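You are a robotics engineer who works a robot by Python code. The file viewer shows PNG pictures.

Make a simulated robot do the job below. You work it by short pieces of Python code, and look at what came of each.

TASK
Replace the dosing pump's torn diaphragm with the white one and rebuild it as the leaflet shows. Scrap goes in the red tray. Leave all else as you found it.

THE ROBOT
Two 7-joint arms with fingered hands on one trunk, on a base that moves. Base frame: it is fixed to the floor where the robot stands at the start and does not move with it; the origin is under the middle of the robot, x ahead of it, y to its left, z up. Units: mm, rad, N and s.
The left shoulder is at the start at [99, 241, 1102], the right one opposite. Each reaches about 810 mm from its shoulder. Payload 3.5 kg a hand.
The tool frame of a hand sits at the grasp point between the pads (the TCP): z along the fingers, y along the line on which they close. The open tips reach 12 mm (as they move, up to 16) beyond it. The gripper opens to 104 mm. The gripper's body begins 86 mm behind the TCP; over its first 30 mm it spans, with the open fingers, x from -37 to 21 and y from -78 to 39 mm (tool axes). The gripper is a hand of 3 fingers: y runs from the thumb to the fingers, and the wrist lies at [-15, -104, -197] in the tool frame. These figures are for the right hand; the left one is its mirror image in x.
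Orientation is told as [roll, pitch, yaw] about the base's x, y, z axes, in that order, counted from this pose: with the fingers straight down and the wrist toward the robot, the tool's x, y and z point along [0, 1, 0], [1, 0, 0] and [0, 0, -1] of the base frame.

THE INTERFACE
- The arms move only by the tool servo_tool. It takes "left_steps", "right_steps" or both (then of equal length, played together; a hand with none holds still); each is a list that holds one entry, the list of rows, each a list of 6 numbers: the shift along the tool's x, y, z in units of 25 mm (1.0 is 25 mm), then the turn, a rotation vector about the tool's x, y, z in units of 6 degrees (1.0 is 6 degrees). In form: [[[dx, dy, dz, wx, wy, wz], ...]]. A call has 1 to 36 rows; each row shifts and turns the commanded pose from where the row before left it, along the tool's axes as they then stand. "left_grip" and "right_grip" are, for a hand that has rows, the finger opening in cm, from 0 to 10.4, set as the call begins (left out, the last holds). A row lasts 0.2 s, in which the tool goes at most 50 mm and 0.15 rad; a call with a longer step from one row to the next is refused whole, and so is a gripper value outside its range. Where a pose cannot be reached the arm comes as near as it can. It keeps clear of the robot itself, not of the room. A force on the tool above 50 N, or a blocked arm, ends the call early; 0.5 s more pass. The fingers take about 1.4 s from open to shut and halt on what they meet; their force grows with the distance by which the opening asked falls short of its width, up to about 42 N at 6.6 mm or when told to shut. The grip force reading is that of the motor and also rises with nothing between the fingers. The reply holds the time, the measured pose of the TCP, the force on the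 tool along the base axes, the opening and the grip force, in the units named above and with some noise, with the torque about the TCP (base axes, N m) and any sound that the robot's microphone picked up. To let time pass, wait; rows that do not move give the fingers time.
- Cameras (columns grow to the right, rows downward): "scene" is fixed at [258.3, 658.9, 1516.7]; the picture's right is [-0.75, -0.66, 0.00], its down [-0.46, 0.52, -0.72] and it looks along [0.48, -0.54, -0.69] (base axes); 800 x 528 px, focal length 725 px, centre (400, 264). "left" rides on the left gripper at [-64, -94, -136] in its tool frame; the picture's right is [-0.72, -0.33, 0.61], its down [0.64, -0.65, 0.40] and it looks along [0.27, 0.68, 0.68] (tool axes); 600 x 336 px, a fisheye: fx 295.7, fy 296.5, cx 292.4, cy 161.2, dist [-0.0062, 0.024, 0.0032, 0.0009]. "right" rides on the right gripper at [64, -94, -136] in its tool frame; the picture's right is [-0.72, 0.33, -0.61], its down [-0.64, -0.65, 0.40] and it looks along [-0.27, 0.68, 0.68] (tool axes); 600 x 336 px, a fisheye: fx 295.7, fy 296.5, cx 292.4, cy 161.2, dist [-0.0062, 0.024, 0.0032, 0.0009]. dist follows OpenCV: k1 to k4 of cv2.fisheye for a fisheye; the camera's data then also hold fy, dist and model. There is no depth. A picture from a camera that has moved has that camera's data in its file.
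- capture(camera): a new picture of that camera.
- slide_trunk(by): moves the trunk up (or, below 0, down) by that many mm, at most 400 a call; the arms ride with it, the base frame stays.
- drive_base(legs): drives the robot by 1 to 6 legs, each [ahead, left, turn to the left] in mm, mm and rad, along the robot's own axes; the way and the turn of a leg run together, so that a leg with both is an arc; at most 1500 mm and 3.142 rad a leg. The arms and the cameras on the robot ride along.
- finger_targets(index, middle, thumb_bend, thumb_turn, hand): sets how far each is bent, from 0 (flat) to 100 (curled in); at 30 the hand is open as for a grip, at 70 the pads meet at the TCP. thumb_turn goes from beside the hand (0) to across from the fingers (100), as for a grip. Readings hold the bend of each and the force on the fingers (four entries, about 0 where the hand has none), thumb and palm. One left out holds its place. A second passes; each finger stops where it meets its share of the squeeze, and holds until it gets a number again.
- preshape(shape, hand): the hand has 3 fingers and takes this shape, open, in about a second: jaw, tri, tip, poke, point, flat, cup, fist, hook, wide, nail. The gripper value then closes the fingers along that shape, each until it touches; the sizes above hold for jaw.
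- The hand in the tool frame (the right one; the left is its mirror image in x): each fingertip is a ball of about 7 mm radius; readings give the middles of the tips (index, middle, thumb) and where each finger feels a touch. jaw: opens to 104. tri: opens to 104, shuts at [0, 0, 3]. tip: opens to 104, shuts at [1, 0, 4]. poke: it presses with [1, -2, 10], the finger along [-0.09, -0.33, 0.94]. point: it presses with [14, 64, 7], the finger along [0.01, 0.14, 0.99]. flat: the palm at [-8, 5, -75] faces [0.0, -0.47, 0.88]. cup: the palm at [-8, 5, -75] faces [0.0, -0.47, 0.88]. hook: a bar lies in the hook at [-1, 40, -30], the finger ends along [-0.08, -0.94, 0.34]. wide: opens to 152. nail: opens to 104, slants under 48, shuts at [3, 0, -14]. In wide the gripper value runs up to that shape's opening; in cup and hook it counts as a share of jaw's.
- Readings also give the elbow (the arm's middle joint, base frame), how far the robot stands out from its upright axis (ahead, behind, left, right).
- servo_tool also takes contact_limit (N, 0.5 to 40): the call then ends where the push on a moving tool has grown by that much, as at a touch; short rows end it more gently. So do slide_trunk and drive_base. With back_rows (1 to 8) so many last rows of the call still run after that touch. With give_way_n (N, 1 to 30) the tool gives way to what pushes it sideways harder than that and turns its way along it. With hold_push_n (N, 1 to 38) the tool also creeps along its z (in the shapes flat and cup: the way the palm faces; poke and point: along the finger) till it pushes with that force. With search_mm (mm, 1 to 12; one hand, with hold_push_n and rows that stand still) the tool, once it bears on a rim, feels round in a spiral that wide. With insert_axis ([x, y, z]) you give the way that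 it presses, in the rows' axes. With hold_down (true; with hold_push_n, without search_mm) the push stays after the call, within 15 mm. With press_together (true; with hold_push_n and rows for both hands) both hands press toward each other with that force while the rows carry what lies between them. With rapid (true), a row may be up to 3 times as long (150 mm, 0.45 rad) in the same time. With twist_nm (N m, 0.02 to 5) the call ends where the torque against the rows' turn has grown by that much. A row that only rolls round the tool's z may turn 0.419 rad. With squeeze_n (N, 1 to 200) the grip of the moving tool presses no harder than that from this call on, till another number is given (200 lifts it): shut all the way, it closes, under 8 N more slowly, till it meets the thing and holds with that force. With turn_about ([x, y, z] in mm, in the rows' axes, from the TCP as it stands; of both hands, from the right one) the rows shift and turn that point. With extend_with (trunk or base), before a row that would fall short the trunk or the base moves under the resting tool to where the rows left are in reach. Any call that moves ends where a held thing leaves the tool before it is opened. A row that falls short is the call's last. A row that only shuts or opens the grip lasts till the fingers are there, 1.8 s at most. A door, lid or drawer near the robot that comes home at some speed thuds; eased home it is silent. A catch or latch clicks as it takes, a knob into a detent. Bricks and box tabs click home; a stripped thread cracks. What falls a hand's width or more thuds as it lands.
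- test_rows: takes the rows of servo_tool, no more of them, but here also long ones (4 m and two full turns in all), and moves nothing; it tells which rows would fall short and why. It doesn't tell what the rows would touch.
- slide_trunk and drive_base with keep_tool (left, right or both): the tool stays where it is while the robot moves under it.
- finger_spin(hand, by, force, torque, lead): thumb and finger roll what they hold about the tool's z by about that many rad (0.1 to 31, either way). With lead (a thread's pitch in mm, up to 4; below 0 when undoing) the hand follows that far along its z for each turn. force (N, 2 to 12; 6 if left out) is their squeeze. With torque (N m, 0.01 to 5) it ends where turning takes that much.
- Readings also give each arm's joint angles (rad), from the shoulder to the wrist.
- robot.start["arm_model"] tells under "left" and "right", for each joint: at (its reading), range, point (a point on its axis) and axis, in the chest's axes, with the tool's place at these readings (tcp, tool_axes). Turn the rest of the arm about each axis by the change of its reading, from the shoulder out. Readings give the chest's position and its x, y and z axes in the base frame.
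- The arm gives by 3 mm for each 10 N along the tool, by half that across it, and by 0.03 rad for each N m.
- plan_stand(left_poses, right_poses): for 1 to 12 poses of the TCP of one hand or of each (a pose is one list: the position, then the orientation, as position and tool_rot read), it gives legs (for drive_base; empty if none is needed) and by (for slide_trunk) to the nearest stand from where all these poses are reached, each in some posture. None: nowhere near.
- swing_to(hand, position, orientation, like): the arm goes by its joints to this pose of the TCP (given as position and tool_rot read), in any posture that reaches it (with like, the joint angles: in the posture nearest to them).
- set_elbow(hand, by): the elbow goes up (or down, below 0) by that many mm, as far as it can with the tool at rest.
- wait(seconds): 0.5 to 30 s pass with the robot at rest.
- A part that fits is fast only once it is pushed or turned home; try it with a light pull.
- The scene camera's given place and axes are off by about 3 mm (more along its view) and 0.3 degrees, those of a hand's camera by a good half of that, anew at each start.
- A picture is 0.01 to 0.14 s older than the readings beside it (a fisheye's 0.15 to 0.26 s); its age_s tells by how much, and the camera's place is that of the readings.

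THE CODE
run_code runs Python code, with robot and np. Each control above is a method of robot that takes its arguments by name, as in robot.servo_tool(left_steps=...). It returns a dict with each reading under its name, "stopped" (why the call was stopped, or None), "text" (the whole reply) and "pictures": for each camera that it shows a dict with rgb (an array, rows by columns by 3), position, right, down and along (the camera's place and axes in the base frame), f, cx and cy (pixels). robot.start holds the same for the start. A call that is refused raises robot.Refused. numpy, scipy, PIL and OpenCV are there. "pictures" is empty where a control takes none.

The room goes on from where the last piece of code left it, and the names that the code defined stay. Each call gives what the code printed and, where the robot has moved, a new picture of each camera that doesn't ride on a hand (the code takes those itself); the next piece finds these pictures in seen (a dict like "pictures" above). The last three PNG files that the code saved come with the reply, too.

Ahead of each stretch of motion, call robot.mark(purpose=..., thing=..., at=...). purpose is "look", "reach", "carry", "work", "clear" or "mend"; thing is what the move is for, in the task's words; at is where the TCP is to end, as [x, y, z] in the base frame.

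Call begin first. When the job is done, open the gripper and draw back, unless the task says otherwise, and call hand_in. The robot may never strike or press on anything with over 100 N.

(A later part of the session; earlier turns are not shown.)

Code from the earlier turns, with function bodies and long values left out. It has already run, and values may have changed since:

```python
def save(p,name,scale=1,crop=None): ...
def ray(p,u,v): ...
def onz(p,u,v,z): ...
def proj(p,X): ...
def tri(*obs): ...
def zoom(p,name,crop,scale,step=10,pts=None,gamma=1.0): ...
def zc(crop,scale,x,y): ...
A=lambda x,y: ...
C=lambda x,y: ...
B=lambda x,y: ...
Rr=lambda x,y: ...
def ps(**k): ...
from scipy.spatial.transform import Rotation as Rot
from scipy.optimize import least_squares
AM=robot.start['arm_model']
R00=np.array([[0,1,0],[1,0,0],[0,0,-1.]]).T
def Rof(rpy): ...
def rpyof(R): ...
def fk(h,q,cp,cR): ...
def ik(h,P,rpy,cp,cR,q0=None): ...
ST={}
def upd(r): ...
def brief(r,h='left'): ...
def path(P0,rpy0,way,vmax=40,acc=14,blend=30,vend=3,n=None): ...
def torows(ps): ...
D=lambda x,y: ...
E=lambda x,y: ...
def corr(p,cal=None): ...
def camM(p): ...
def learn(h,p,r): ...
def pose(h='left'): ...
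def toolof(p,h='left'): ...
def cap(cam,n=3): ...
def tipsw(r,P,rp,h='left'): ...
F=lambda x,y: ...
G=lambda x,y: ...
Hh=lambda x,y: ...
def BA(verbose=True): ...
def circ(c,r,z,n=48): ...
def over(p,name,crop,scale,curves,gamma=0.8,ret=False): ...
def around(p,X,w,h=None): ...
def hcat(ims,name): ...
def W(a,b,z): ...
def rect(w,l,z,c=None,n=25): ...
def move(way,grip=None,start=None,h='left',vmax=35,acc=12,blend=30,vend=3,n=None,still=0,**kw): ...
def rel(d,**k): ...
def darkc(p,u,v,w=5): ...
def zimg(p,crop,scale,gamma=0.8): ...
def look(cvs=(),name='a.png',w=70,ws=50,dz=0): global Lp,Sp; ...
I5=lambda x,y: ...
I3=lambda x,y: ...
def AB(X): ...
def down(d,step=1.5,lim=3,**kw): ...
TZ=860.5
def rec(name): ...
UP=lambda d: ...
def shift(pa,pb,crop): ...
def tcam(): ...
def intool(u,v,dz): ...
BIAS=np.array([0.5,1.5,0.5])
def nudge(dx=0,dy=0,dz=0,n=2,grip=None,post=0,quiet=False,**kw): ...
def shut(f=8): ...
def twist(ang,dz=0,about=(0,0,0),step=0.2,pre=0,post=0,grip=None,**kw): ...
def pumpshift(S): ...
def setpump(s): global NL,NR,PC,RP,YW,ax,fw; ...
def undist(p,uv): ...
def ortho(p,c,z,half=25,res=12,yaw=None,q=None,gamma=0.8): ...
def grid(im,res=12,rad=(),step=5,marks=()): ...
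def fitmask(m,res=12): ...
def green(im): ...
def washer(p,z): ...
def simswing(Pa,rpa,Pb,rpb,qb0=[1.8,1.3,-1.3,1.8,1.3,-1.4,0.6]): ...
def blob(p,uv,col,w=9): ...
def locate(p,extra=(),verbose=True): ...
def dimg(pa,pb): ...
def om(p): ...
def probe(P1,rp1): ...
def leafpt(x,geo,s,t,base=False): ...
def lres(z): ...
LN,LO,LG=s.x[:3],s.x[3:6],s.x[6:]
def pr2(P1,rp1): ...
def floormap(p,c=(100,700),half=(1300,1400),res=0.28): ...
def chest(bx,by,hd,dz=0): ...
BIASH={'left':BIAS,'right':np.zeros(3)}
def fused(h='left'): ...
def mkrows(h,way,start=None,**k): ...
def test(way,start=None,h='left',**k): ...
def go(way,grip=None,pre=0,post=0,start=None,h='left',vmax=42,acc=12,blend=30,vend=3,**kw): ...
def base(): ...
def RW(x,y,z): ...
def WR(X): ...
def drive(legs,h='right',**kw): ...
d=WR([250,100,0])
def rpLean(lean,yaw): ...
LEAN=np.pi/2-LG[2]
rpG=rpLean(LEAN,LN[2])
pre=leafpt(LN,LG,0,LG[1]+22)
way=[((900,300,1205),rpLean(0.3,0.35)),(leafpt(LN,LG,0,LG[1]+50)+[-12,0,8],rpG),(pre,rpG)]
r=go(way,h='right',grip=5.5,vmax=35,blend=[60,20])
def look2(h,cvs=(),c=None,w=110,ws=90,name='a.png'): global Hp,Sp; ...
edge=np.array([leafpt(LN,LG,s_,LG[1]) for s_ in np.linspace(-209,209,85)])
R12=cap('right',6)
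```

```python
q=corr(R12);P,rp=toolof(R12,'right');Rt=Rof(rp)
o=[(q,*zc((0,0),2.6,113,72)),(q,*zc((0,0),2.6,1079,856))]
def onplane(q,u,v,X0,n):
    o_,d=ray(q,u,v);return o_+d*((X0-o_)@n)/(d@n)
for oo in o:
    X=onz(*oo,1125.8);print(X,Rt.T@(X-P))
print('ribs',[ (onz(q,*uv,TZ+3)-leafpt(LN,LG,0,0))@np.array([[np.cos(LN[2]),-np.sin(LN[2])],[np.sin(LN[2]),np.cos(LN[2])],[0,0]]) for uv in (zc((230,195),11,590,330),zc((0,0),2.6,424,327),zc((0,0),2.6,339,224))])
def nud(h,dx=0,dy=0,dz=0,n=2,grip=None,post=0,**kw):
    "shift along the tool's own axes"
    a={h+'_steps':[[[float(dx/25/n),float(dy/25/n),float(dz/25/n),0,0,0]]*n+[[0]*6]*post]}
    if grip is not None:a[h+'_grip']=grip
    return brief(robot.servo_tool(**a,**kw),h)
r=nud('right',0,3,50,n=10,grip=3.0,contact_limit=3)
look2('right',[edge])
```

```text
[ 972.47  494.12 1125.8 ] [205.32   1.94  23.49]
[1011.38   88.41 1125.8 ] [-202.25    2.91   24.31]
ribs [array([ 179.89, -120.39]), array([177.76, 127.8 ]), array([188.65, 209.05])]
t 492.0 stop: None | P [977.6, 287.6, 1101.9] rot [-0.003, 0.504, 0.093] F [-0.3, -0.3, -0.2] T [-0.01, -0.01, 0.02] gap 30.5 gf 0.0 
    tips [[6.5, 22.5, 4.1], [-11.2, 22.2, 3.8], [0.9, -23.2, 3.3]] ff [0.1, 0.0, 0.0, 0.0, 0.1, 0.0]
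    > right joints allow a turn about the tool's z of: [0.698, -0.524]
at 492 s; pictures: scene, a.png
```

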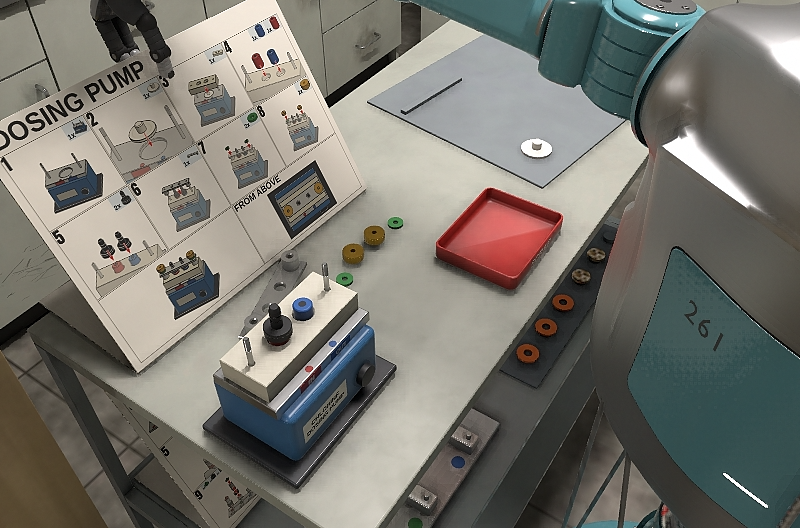

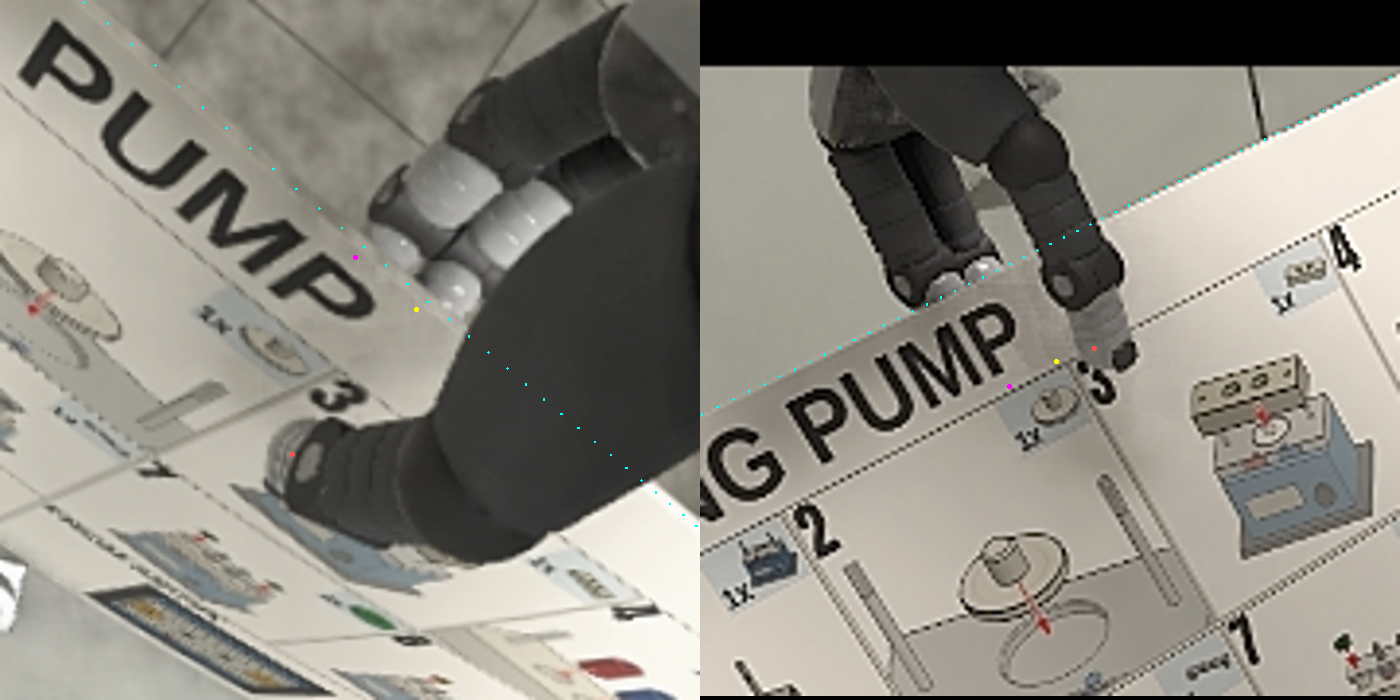

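```python
r=brief(robot.servo_tool(right_steps=[[[0]*6]],right_grip=0,squeeze_n=32),'right')
RG0=cap('right')
P,rp=fused('right')
r=go([(P+[-8,-1,14],rpLean(LEAN-0.1,LN[2]))],h='right',vmax=8,acc=4,post=3)
look2('right',[edge])
```

```text
t 493.8 stop: None | P [977.8, 287.8, 1101.6] rot [-0.002, 0.502, 0.095] F [1.0, 0.3, -0.4] T [-0.02, -0.02, 0.0] gap 0.0 gf 31.6 
    tips [[8.2, 4.1, 3.6], [-11.9, 4.8, 3.7], [-0.3, -8.1, 2.7]] ff [10.4, 5.8, 0.1, 0.0, 15.3, 0.0]
    > left_mean force: [0.07, 0.01, 0.0]
    > right_mean force: [0.32, -0.26, 0.16]
    > right_touch: [[7.7, -0.4, 4.1], [-10.8, -0.1, 3.5], [0.6, -4.2, 2.8]]
    > right joints allow a turn about the tool's z of: [0.698, -0.524]
t 495.5 stop: None | P [972.3, 287.4, 1117.2] rot [-0.001, 0.409, 0.09] F [0.4, -0.6, -2.4] T [0.01, -0.12, 0.0] gap 0.0 gf 31.5 
    tips [[5.9, 3.9, 3.6], [-9.9, 4.1, 3.2], [0.0, -6.6, 2.4]] ff [19.2, 11.5, 0.0, 0.0, 29.7, 0.0]
    > left_mean force: [-0.2, 0.08, 0.02]
    > right_mean force: [0.01, 0.01, -2.8]
    > right_touch: [[5.8, -0.5, 4.4], [-9.7, 0.0, 4.0], [1.0, -3.1, 1.4]]
    > right joints allow a turn about the tool's z of: [1.047, -0.698]
    rows 5 camP [ 969.3  287.1 1116. ] [0.0011, 0.4102, 0.0879] q [1.838, 1.319, -1.262, 1.159, -1.922, 1.845, -2.274] elbow [798.9, 68.7, 1228.7]
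at 496 s; pictures: scene, a.png
```

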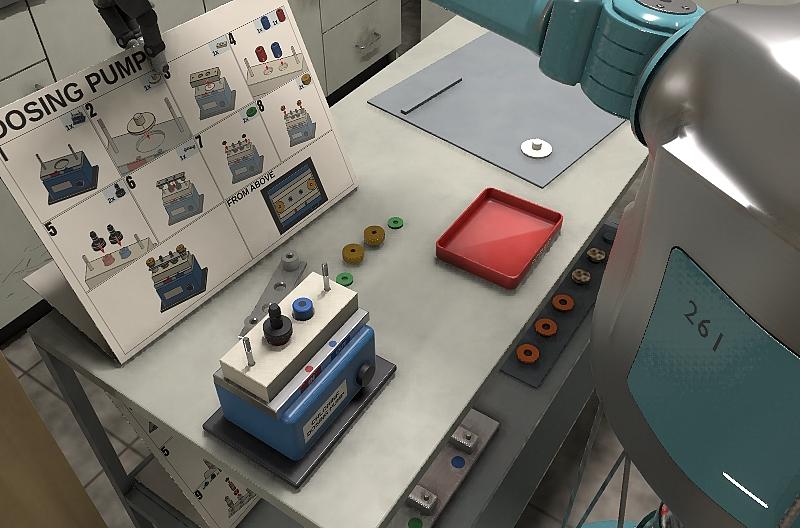

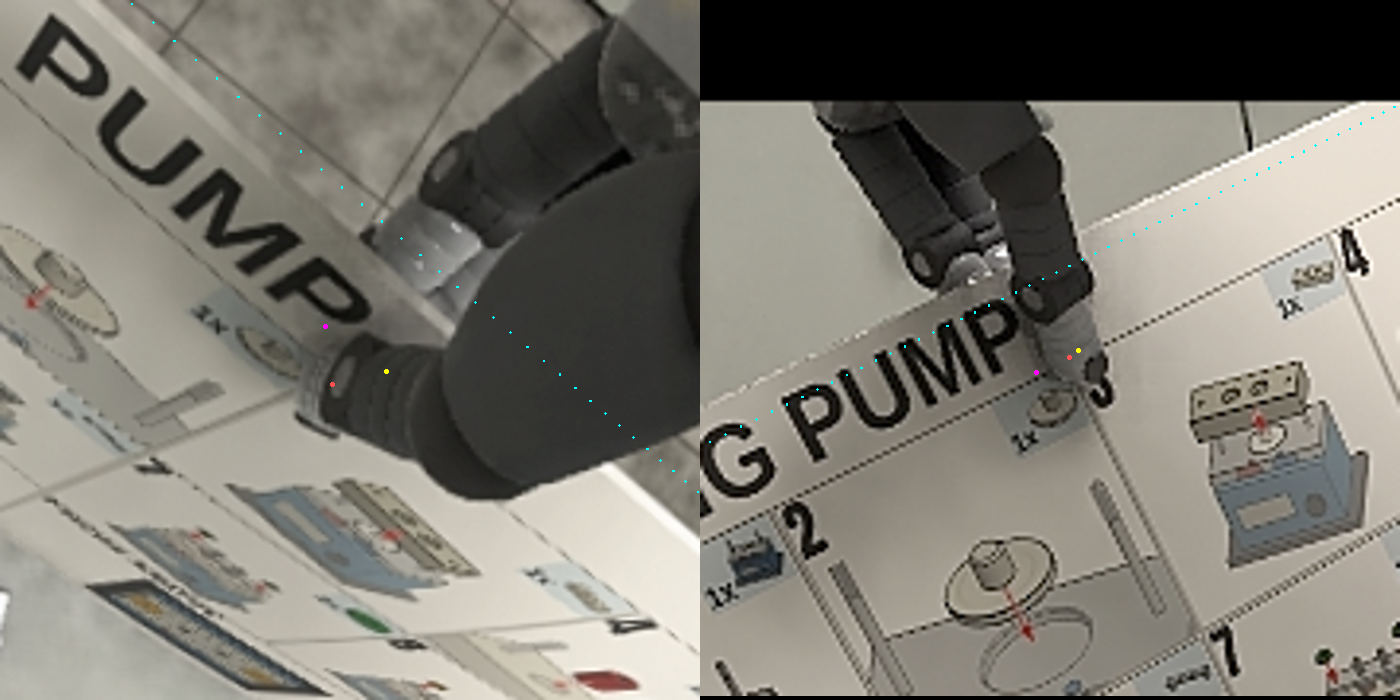

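```python
robot.mark(purpose='mend',thing='carry the leaflet stand to the floor behind the nozzle',at=[200,240,240])
r=go([((962,286,1182),rpLean(0.21,LN[2]))],h='right',vmax=14,acc=4,post=3)
RG1=cap('right');S13=cap('scene')
hcat([zimg(RG0,(150,130,400,336),3),zimg(RG1,(150,130,400,336),3)],'a.png')
```

```text
t 497.8 stop: None | P [963.8, 285.6, 1181.1] rot [-0.001, 0.206, 0.09] F [-0.2, 0.2, -3.2] T [0.01, -0.06, -0.01] gap 0.0 gf 31.3 
    tips [[5.9, 3.9, 3.6], [-9.9, 4.1, 3.2], [1.6, -7.4, 1.2]] ff [18.7, 11.3, 0.1, 0.0, 29.5, 0.1]
    > left_mean force: [-0.07, 0.03, -0.28]
    > right_mean force: [0.04, -0.28, -3.03]
    > right_touch: [[5.3, 0.1, 4.5], [-9.7, 0.4, 3.2], [-0.7, -2.5, 2.1]]
    > right joints allow a turn about the tool's z of: [1.047, -0.698]
    rows 8 camP [ 961.5  285.1 1179.8] [0.0002, 0.209, 0.0919] q [1.948, 1.337, -1.211, 1.358, -2.073, 1.941, -2.217] elbow [797.3, 58.7, 1240.6]
at 498 s; pictures: scene, a.png
```

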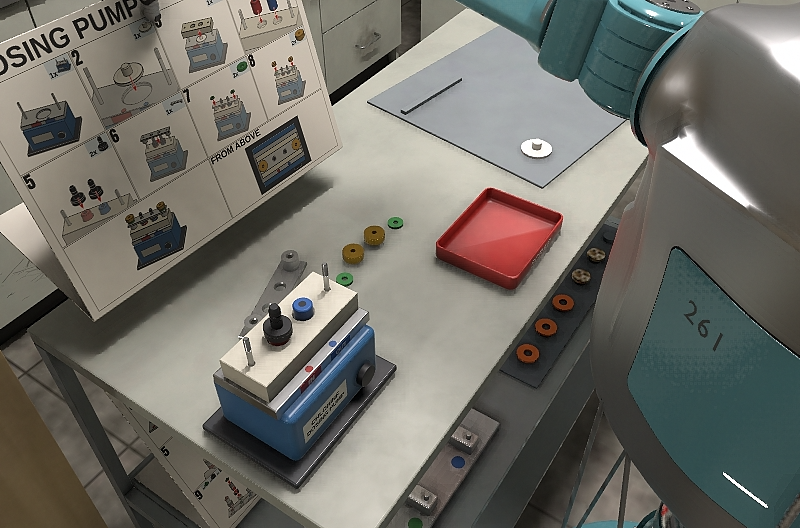

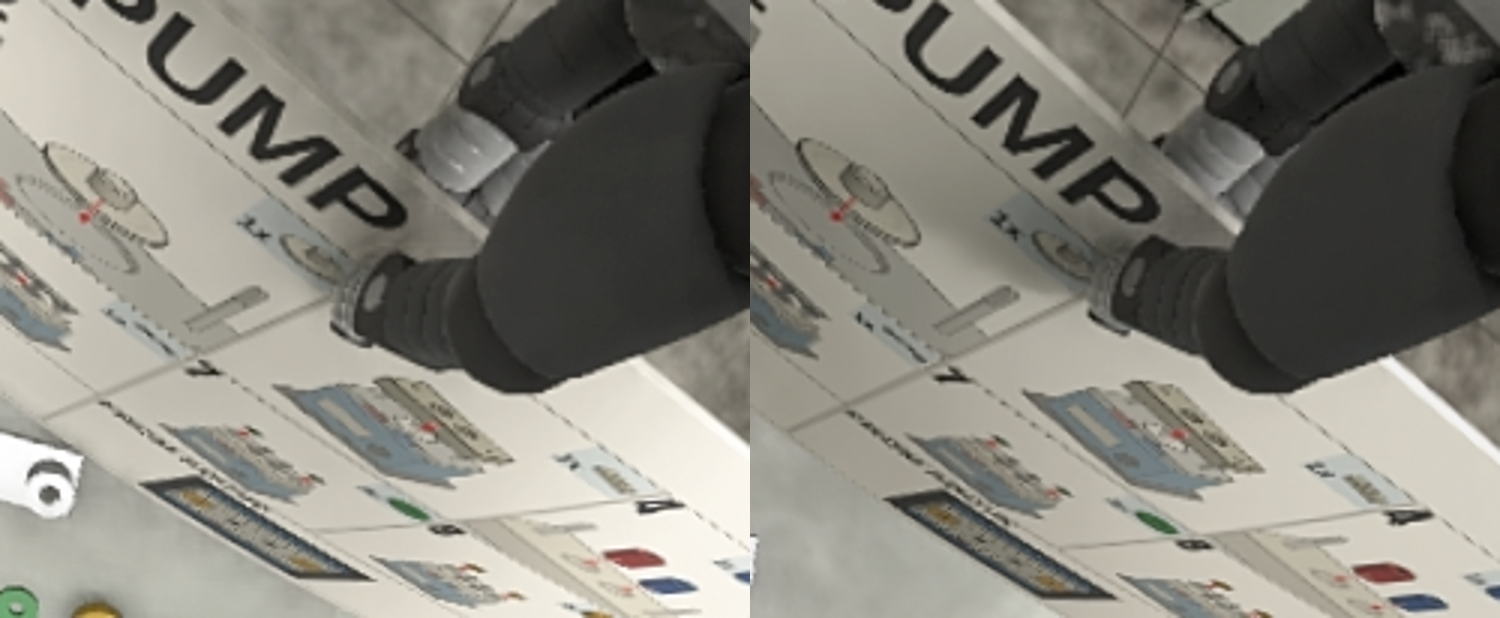

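```python
hd=base()[2]
print(WR(fused()[0]),ST['left_joint angles'])
r=go([(RW(500,270,1050),(0,0,hd-0.2)),(RW(400,290,640),(0,0,hd-0.8))],vmax=45,blend=120)
print(WR(r['left_elbow']),r['stands out'])
L14=cap('left');save(L14,'a.png',2)
```

```text
[ 372.8  290.7 1198.1] [1.796, 1.171, -0.829, 2.335, 1.532, -1.962, 1.192]
t 501.7 stop: None | P [117.6, 575.8, 641.4] rot [-0.001, -0.002, 0.418] F [-0.2, -1.4, -1.2] T [0.01, -0.04, 0.0] gap 40.3 gf 0.0 
    tips [[-6.0, 27.3, 4.0], [10.3, 27.2, 4.1], [0.0, -27.8, 3.1]] ff [0.0, 0.0, 0.1, 0.1, 0.0, 0.0]
    > right_touch: [[7.0, 0.9, 3.8], [-12.6, -2.6, 4.8], [-0.1, -2.9, 3.6]]
    > left joints allow a turn about the tool's z of: [0.0, 0.0]
    rows 18 camP [116.5 572.6 641.7] [-0.0042, -0.0034, 0.4193] q [0.988, 0.955, -1.906, 1.436, 1.192, -0.003, -0.086] elbow [-119.5, 459.7, 1069.3]
[ 210.8  471.9 1069.3] [472.0, 240.0, 539.0, 667.0]
at 502 s; pictures: scene, a.png
```

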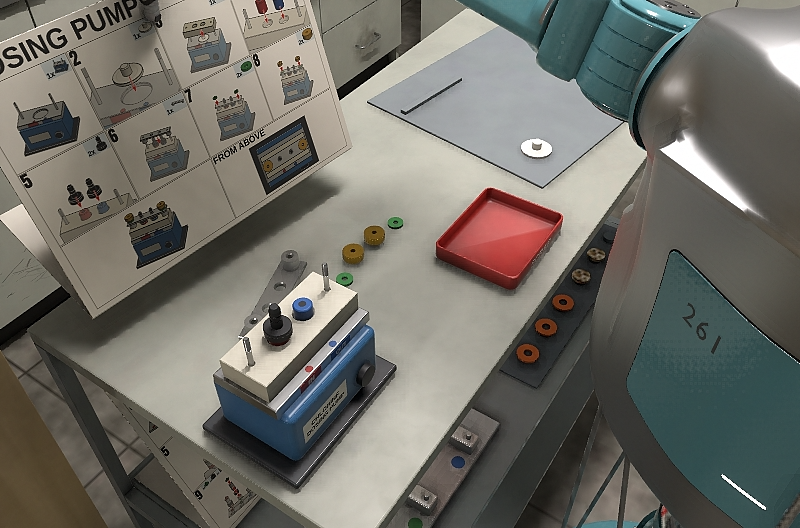

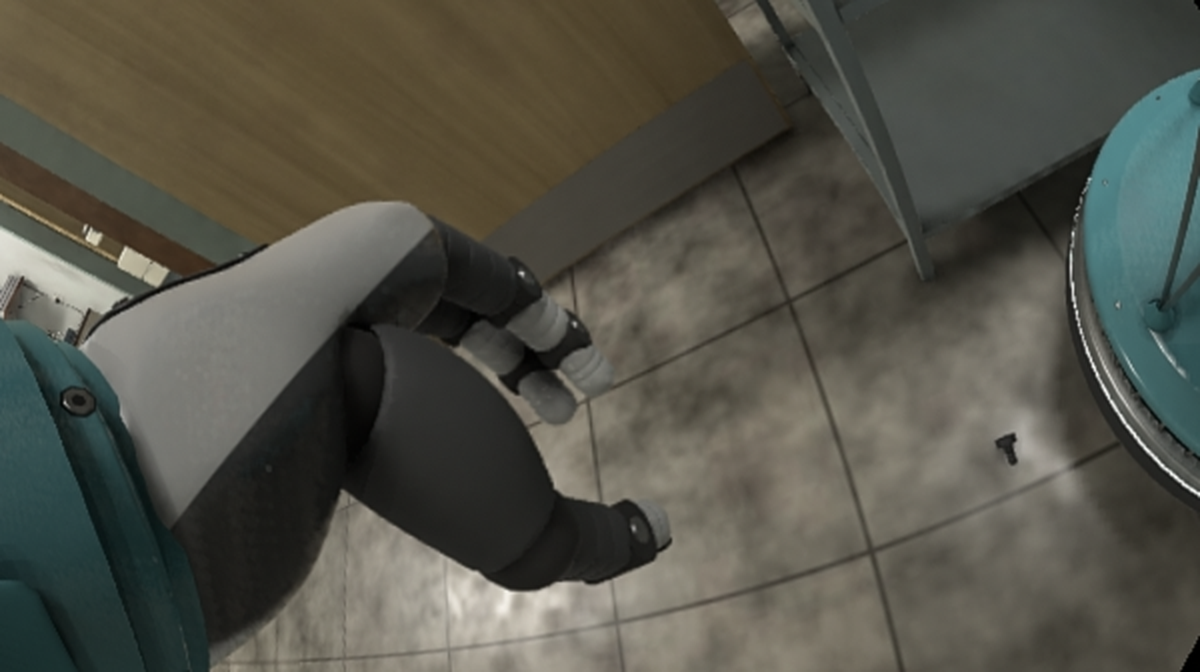

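```python
RG2=cap('right')
hcat([zimg(RG1,(0,0,450,336),2),zimg(RG2,(0,0,450,336),2)],'a.png')
print(ST['right_fingertips'],ST['right_finger forces'],ST['right_bend'],ST['right_tool_rot'],ST['right_position'],ST['right_joint angles'])
l=corr(L14);NZ=onz(l,503,222,12);print(NZ,onz(l,502.5,219.5,14),onz(l,506,231,4))
print('door',onz(l,395,65,0),onz(l,277,140,0),'leg',onz(l,463,140,0))
zoom(L14,'b.png',(485,205,525,245),16,10)
```

```text
[[5.9, 3.9, 3.6], [-11.8, 3.1, 4.6], [1.1, -8.3, 2.3]] [20.4, 11.0, 0.1, 0.0, 30.7, 0.0] [70.0, 71.0, 69.0, 100.0] [-0.001, 0.206, 0.09] [963.8, 285.9, 1181.0] [2.035, 1.34, -1.311, 1.354, -2.047, 1.93, -2.211]
[233.24 422.32  12.  ] [239.17 422.06  14.  ] [211.1  420.06   4.  ]
door [889.94 590.37  -0.  ] [ 787.64 1157.03    0.  ] leg [494.52 460.5    0.  ]
at 502 s; pictures: a.png, b.png
```

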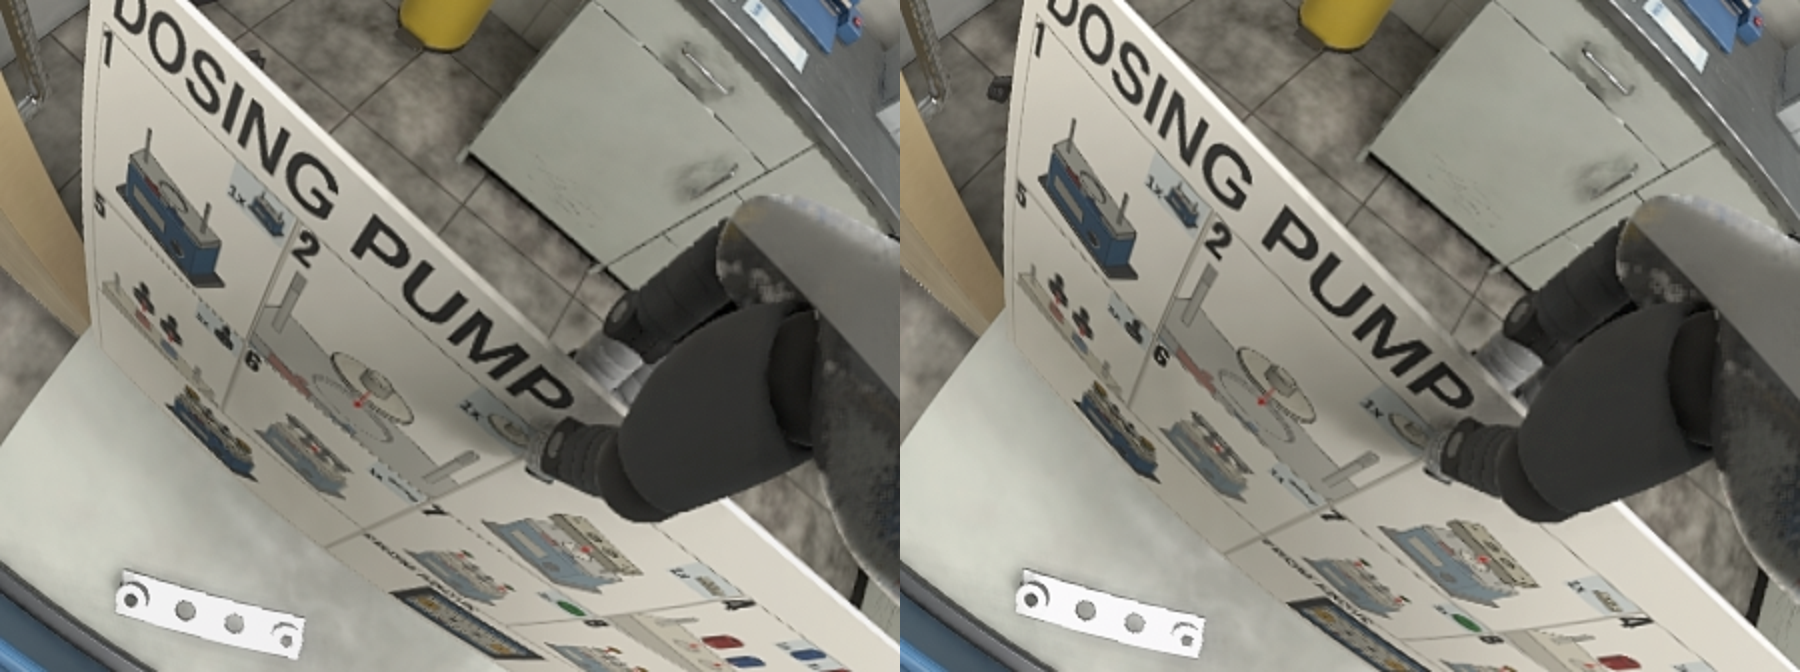

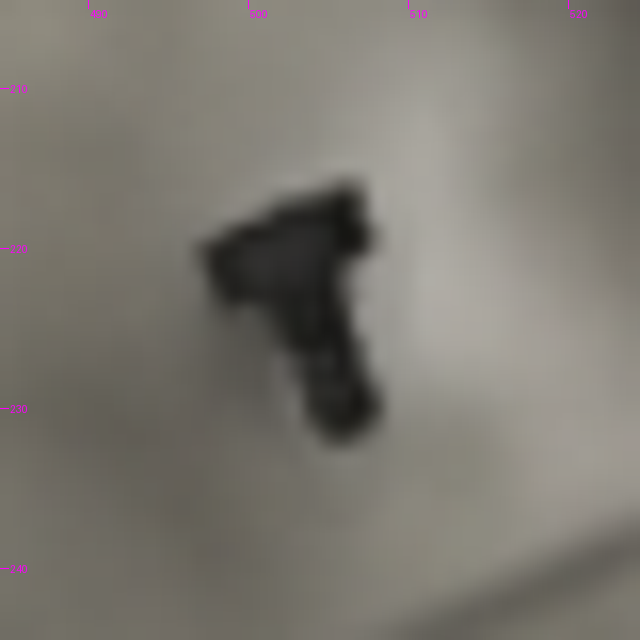

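```python
r=brief(robot.set_elbow(hand='left',by=-150));print(WR(r['left_elbow']),r['stands out'],r['left_joint angles'])
print(r['right_fingertips'],r['right_finger forces'],r['right_bend'])
```

```text
t 502.2 stop: None | P [117.5, 576.0, 641.8] rot [-0.001, 0.001, 0.422] F [-0.5, -0.4, -0.3] T [0.0, -0.02, 0.04] gap 40.3 gf 0.1 
    tips [[-6.0, 27.3, 4.0], [10.3, 27.2, 4.1], [0.0, -27.8, 3.1]] ff [0.0, 0.1, 0.0, 0.0, 0.1, 0.0]
    > left hand out of reach, approached as far as the arm can: row 1
    > right_touch: [[6.8, 0.0, 3.1], [-11.6, -0.6, 4.3], [0.1, -3.2, 2.6]]
[ 210.7  471.9 1069.3] [472.0, 240.0, 539.0, 667.0] [0.986, 0.955, -1.901, 1.438, 1.19, -0.007, -0.086]
[[5.9, 3.9, 3.6], [-11.8, 3.1, 4.6], [1.1, -8.3, 2.3]] [20.3, 11.2, 0.0, 0.1, 30.9, 0.0] [70.0, 71.0, 69.0, 100.0]
at 502 s; pictures: scene
```

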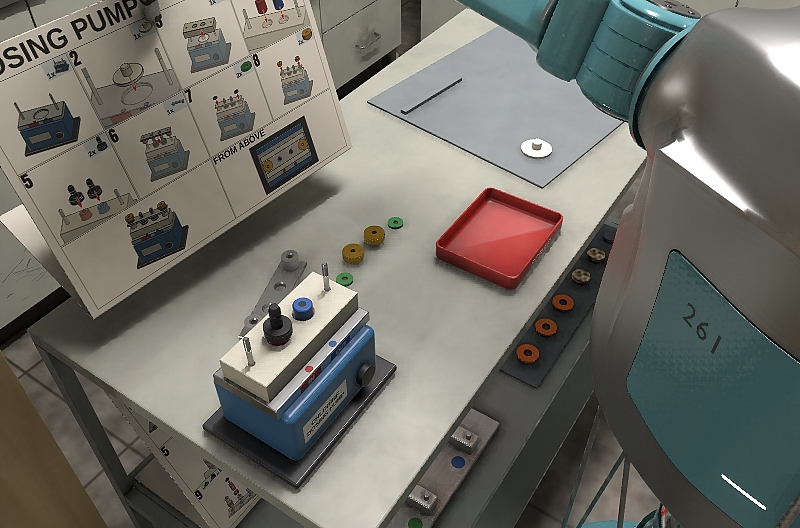

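```python
def ikE(h,P,rpy,cp,cR,q0,Epref,wE=0.02):
    rg=np.array(AM[h]['range']);Rt=Rof(rpy);mid=rg.mean(1);half=(rg[:,1]-rg[:,0])/2
    def f(q):
        p,R,pts=fk(h,q,cp,cR)
        return np.r_[(p-P),200*Rot.from_matrix(R@Rt.T).as_rotvec(),0.5*((q-mid)/half)**4,wE*(pts[3]-Epref)]
    s=least_squares(f,np.clip(q0,rg[:,0]+1e-3,rg[:,1]-1e-3),bounds=(rg[:,0],rg[:,1]));q=s.x
    return q,np.linalg.norm(s.fun[:6]),np.minimum(q-rg[:,0],rg[:,1]-q),fk(h,q,cp,cR)[2][3]
def chestnow(): return np.array(ST['chest position']),np.array(ST['chest axes']).T
cp,cR=chestnow();hd=base()[2]
Pl=RW(440,200,680);rpl=(0,0,hd-0.8)
for q0 in ([0.3,0.3,-0.5,1.5,0,-0.8,0.3],[0.5,0.4,-1,1.5,1,-0.5,-0.5]):
    q,e,mg,El=ikE('left',Pl,rpl,cp,cR,np.array(q0),RW(120,300,900));print(q,round(e,1),round(mg.min(),2),WR(El))
qa=np.array(ST['left_joint angles'])
for t in np.linspace(0,1,6): print(WR(fk('left',qa+(q-qa)*t,cp,cR)[0]))
r=brief(robot.swing_to(hand='left',position=[float(x) for x in Pl],orientation=[float(x) for x in rpl],like=[float(x) for x in q]));print(WR(r['left_elbow']),r['stands out'],r['left_joint angles'])
```

```text
[ 0.15  0.2  -0.07  1.55  0.67 -1.1  -0.84] 0.0 0.6 [100.3 300.1 908. ]
[ 0.15  0.2  -0.07  1.55  0.67 -1.1  -0.84] 0.0 0.6 [100.3 300.1 908. ]
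[400. 291. 642.]
[434.3 190.5 660.2]
[462.7 124.8 689.6]
[483.6 107.1 712.8]
[483.5 137.3 711.8]
[440. 200. 680.]
t 505.5 stop: None | P [214.9, 579.5, 679.6] rot [-0.002, -0.002, 0.414] F [-0.7, 0.4, -0.5] T [0.01, 0.03, 0.02] gap 40.3 gf 0.1 
    tips [[-6.0, 27.3, 4.0], [10.3, 27.2, 4.1], [0.0, -27.8, 3.1]] ff [0.0, 0.0, 0.0, 0.0, 0.1, 0.1]
    > right_touch: [[6.7, 0.4, 4.3], [-12.1, -1.4, 4.0], [0.1, -3.1, 2.3]]
[100.3 301.4 910.5] [498.0, 240.0, 356.0, 667.0] [0.145, 0.208, -0.08, 1.552, 0.681, -1.086, -0.845]
at 505 s; pictures: scene
```

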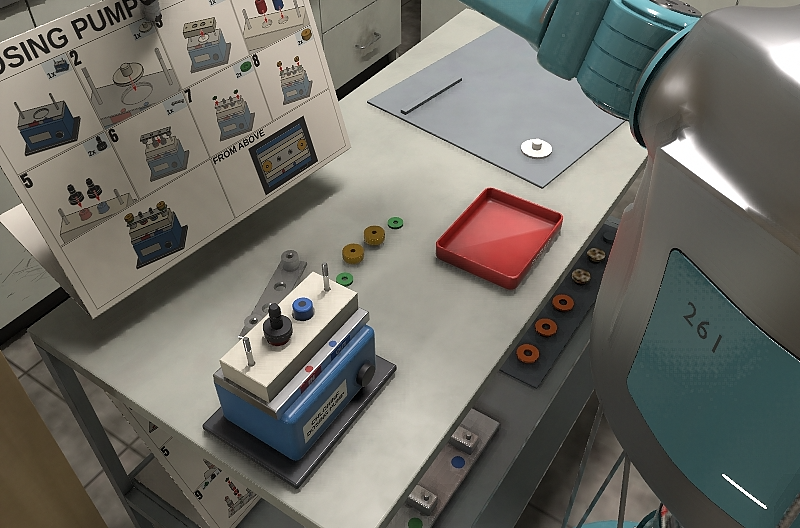

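```python
def wleg(dx,dy,hd=None):
    hd=base()[2] if hd is None else hd;c,s=np.cos(hd),np.sin(hd);return [c*dx+s*dy,-s*dx+c*dy,0]
r=drive([wleg(0,-165),wleg(-320,-85)])
print(r['right_fingertips'],r['right_finger forces'],r['right_bend'])
RG3=cap('right');L15=cap('left')
hcat([zimg(RG3,(0,0,450,336),2),zimg(L15,(200,0,600,336),2)],'a.png')
```

```text
t 509.0 stop: None | P [642.4, 37.2, 1181.0] rot [0.001, 0.207, 0.089] F [-0.6, 0.3, -2.7] T [0.04, -0.02, 0.02] gap 0.0 gf 32.3 
    tips [[5.9, 3.9, 3.6], [-9.1, 4.2, 3.9], [-0.5, -9.0, 2.1]] ff [19.6, 12.2, 0.0, 0.0, 31.3, 0.0]
    > right_touch: [[6.3, -0.2, 3.2], [-8.6, -0.1, 4.0], [0.1, -3.0, 3.3]]
    base [-74.4, -146.1, 1.211] stands out [498.0, 240.0, 356.0, 666.0]
[[5.9, 3.9, 3.6], [-9.1, 4.2, 3.9], [-0.5, -9.0, 2.1]] [19.6, 12.2, 0.0, 0.0, 31.3, 0.0] [71.0, 71.0, 69.0, 100.0]
at 509 s; pictures: scene, a.png
```

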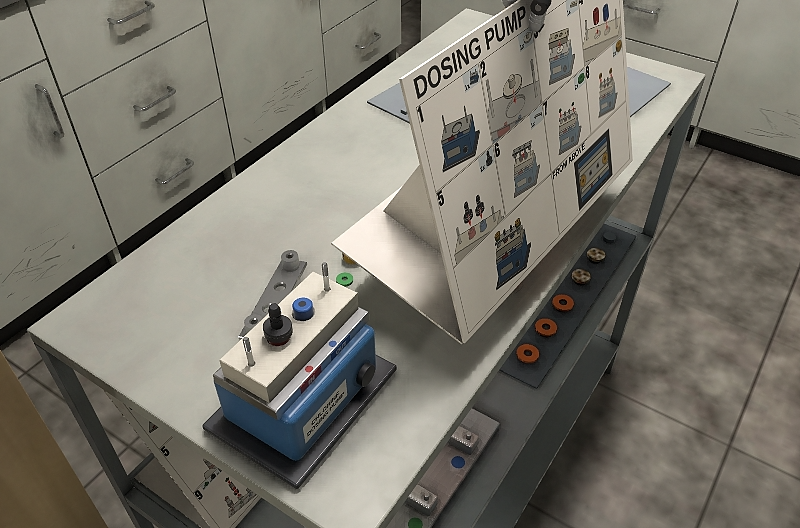

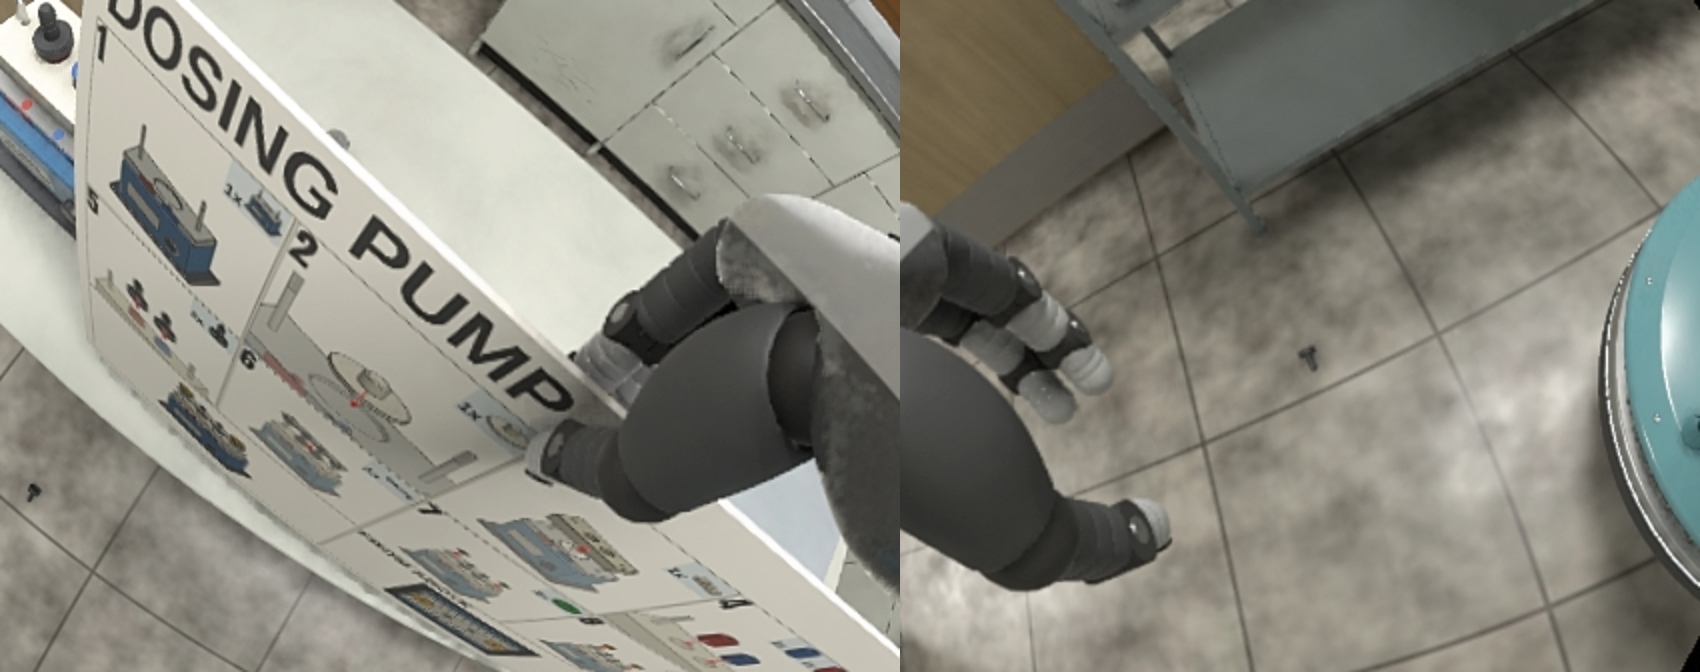

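```python
hd=base()[2]
way=[((500,40,1185),rpLean(0.21,0.35)),(RW(450,-210,1170),rpLean(0.21,hd))]
r=go(way,h='right',vmax=28,acc=6,blend=100)
print(WR(r['right_elbow']))
r=drive([[-10,0,1.396-hd]])
print('nozzle rel',WR(NZ),'hand rel',WR(r['right_position']))
L16=cap('left');RG4=cap('right')
hcat([zimg(RG4,(0,0,450,336),2),zimg(L16,(200,0,600,336),2)],'a.png')
```

```text
t 513.5 stop: None | P [280.1, 201.7, 1171.1] rot [0.001, 0.211, 1.208] F [-0.1, -0.7, -2.2] T [0.1, 0.0, 0.02] gap 0.0 gf 32.2 
    tips [[5.9, 3.9, 3.6], [-10.6, 4.2, 4.2], [-0.5, -9.0, 2.1]] ff [20.0, 11.4, 0.1, 0.0, 30.5, 0.0]
    > right_touch: [[6.1, 0.5, 3.9], [-11.5, -1.1, 4.3], [1.1, -3.0, 2.9]]
    > right joints allow a turn about the tool's z of: [1.92, -0.873]
    rows 20 camP [ 277.7  200.9 1170.3] [0.0026, 0.2107, 1.2098] q [2.056, 0.867, -1.381, 1.951, -1.567, 1.709, -2.061] elbow [441.5, -58.7, 1286.8]
[ 263.7 -452.4 1286.8]
t 514.7 stop: None | P [208.5, 250.1, 1169.9] rot [0.001, 0.21, 1.395] F [0.3, 0.3, -1.8] T [0.01, -0.01, 0.02] gap 0.0 gf 31.6 
    tips [[5.9, 3.9, 3.6], [-10.6, 4.2, 4.2], [-0.5, -9.0, 2.1]] ff [19.9, 11.2, 0.1, 0.1, 30.4, 0.0]
    > right_touch: [[6.1, 0.3, 3.6], [-10.3, -0.8, 4.3], [0.2, -3.5, 3.5]]
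    base [-74.0, -158.9, 1.399] stands out [512.0, 240.0, 356.0, 520.0]
nozzle rel [ 625.2 -203.4   12. ] hand rel [ 451.3 -208.4 1169.9]
at 515 s; pictures: scene, a.png
```

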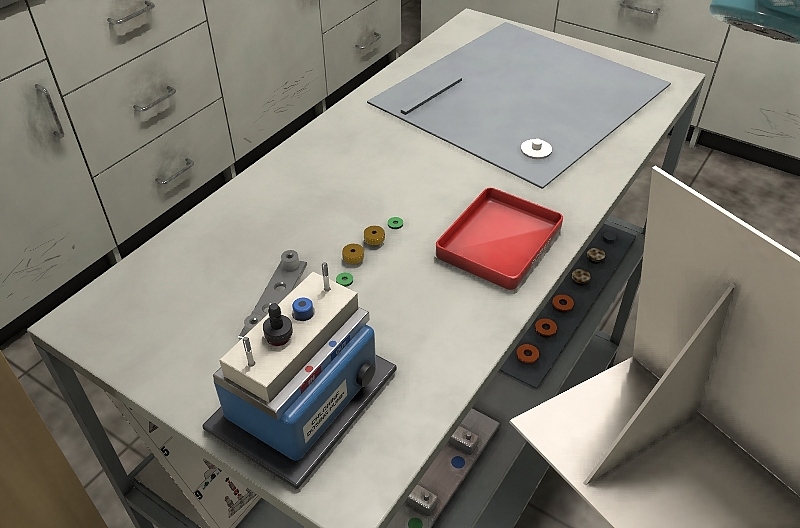

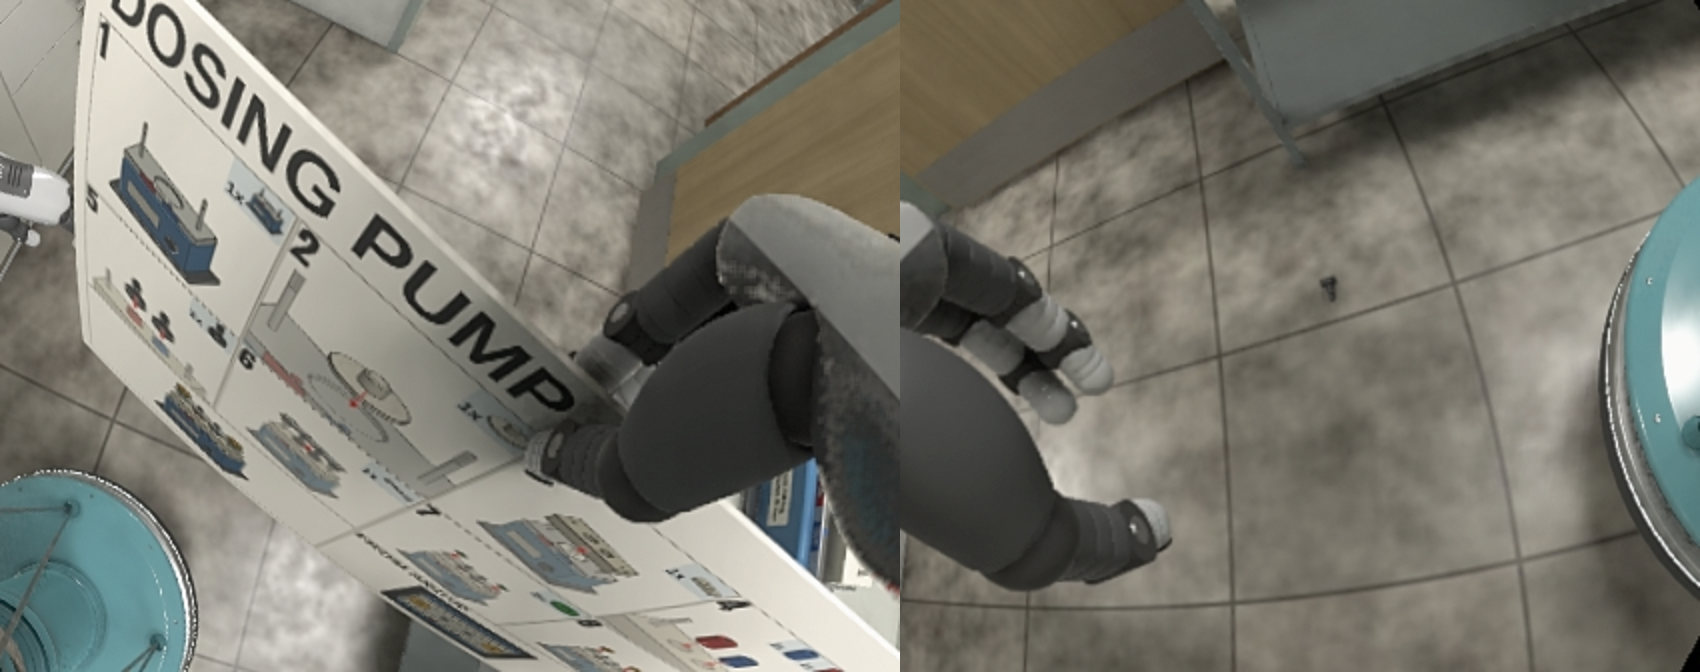

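```python
S16=cap('scene',4);zoom(S16,'b.png',(495,380,640,528),8)
hd=base()[2]
r=go([(RW(450,-205,880),rpLean(0.21,hd))],h='right',vmax=32,acc=8)
print(WR(r['right_elbow']))
r=brief(robot.set_elbow(hand='right',by=-220),'right');print(WR(r['right_elbow']),r['right_joint angles'],r['stands out'])
```

```text
t 518.0 stop: None | P [204.5, 249.9, 880.0] rot [0.001, 0.21, 1.395] F [0.3, 0.0, -2.3] T [-0.01, -0.04, -0.02] gap 0.0 gf 31.6 
    tips [[6.5, 2.4, 4.3], [-10.2, 2.4, 3.7], [0.3, -8.3, 1.9]] ff [19.7, 11.3, 0.0, 0.0, 30.3, 0.0]
    > right_touch: [[6.2, 0.2, 4.7], [-10.8, 0.2, 4.0], [-0.5, -3.3, 2.3]]
    > right joints allow a turn about the tool's z of: [5.236, -0.698]
    rows 14 camP [204.3 249.4 879.3] [0.0028, 0.2107, 1.3961] q [1.503, 0.923, -1.719, 2.093, -2.26, 1.234, -1.82] elbow [425.0, 20.0, 1157.3]
[ 261.6 -461.2 1157.3]
t 520.3 stop: None | P [206.0, 247.9, 881.4] rot [0.001, 0.211, 1.403] F [0.4, -0.2, -2.6] T [0.01, 0.01, -0.01] gap 0.0 gf 32.3 
    tips [[6.5, 2.4, 4.3], [-10.2, 2.4, 3.7], [0.3, -8.3, 1.9]] ff [19.5, 11.2, 0.0, 0.0, 30.0, 0.0]
    > right_touch: [[5.9, -0.4, 4.0], [-11.3, -1.0, 3.8], [-0.2, -3.1, 3.4]]
[ 186.6 -342.5  946.1] [0.469, 0.375, -0.339, 2.091, -2.803, 1.852, -2.658] [509.0, 240.0, 356.0, 410.0]
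at 520 s; pictures: scene, b.png
```

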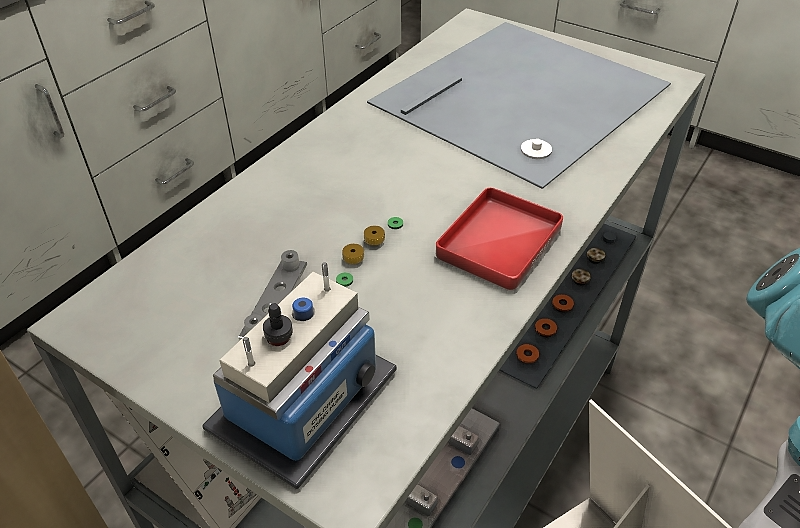

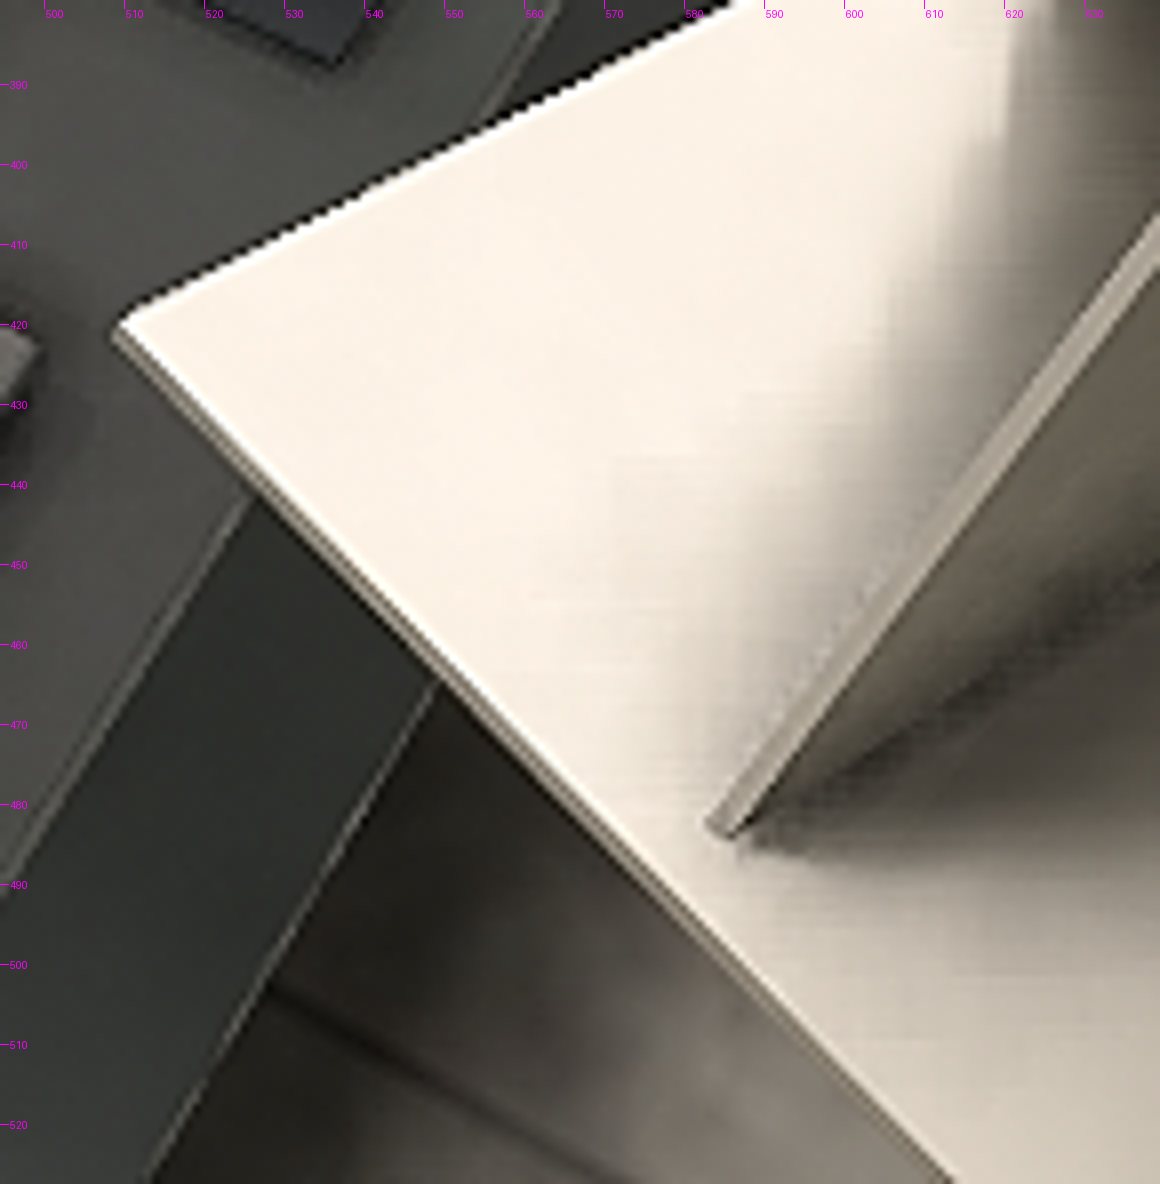

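```python
b=base();hd=b[2];qr=np.array(ST['right_joint angles'])
def chest(bx,by,hd,dz=0):
    pit=np.interp(dz,[-200,0,100],[0.47,0.2235,0.127]);cx=np.interp(dz,[-200,0,100],[150,80,45]);Rz=Rot.from_euler('z',hd).as_matrix()
    return np.array([bx,by,0])+Rz@np.array([cx,0,1105+dz]),Rz@Rot.from_euler('y',pit).as_matrix()
for dz,P_,ln in ((100,(450,-205,750),0.21),(100,(450,-205,640),0.21),(-50,(450,-205,490),0.21),(-198,(450,-205,340),0.21),(-198,(450,-205,240),0.507),(-198,(480,-205,240),0.507)):
    c_,R_=chest(*b,dz);q,e,mg,El=ikE('right',RW(*P_),rpLean(ln,hd),c_,R_,qr,RW(200,-350,1105+dz-260),0.005);qr=q
    print(dz,P_,round(e,1),q,round(mg.min(),2),WR(El))
print(test([(RW(450,-205,640),rpLean(0.21,hd))],h='right',vmax=32,acc=8))
```

```text
100 (450, -205, 750) 0.0 [ 0.48  0.62 -0.76  1.82 -2.76  1.32 -2.36] 0.1 [ 173.8 -398.9  968.3]
100 (450, -205, 640) 0.0 [ 0.59  0.58 -1.1   1.43 -2.8   0.94 -2.18] 0.06 [ 194.8 -385.2  970.2]
-50 (450, -205, 490) 0.0 [ 0.84  0.72 -1.41  1.63 -2.86  0.95 -1.86] 0.0 [ 249.5 -418.9  843.7]
-198 (450, -205, 340) 9.5 [ 1.55  0.65 -2.23  1.77 -2.86  0.91 -1.23] 0.0 [ 381.9 -406.   762.7]
-198 (450, -205, 240) 0.0 [ 0.78  0.43 -1.03  1.12 -2.66  0.9  -2.41] 0.2 [ 269.6 -344.4  632.5]
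-198 (480, -205, 240) 0.0 [ 0.86  0.37 -1.03  0.98 -2.59  0.87 -2.49] 0.27 [ 292.7 -327.5  636.3]
True
at 520 s; pictures: scene
```

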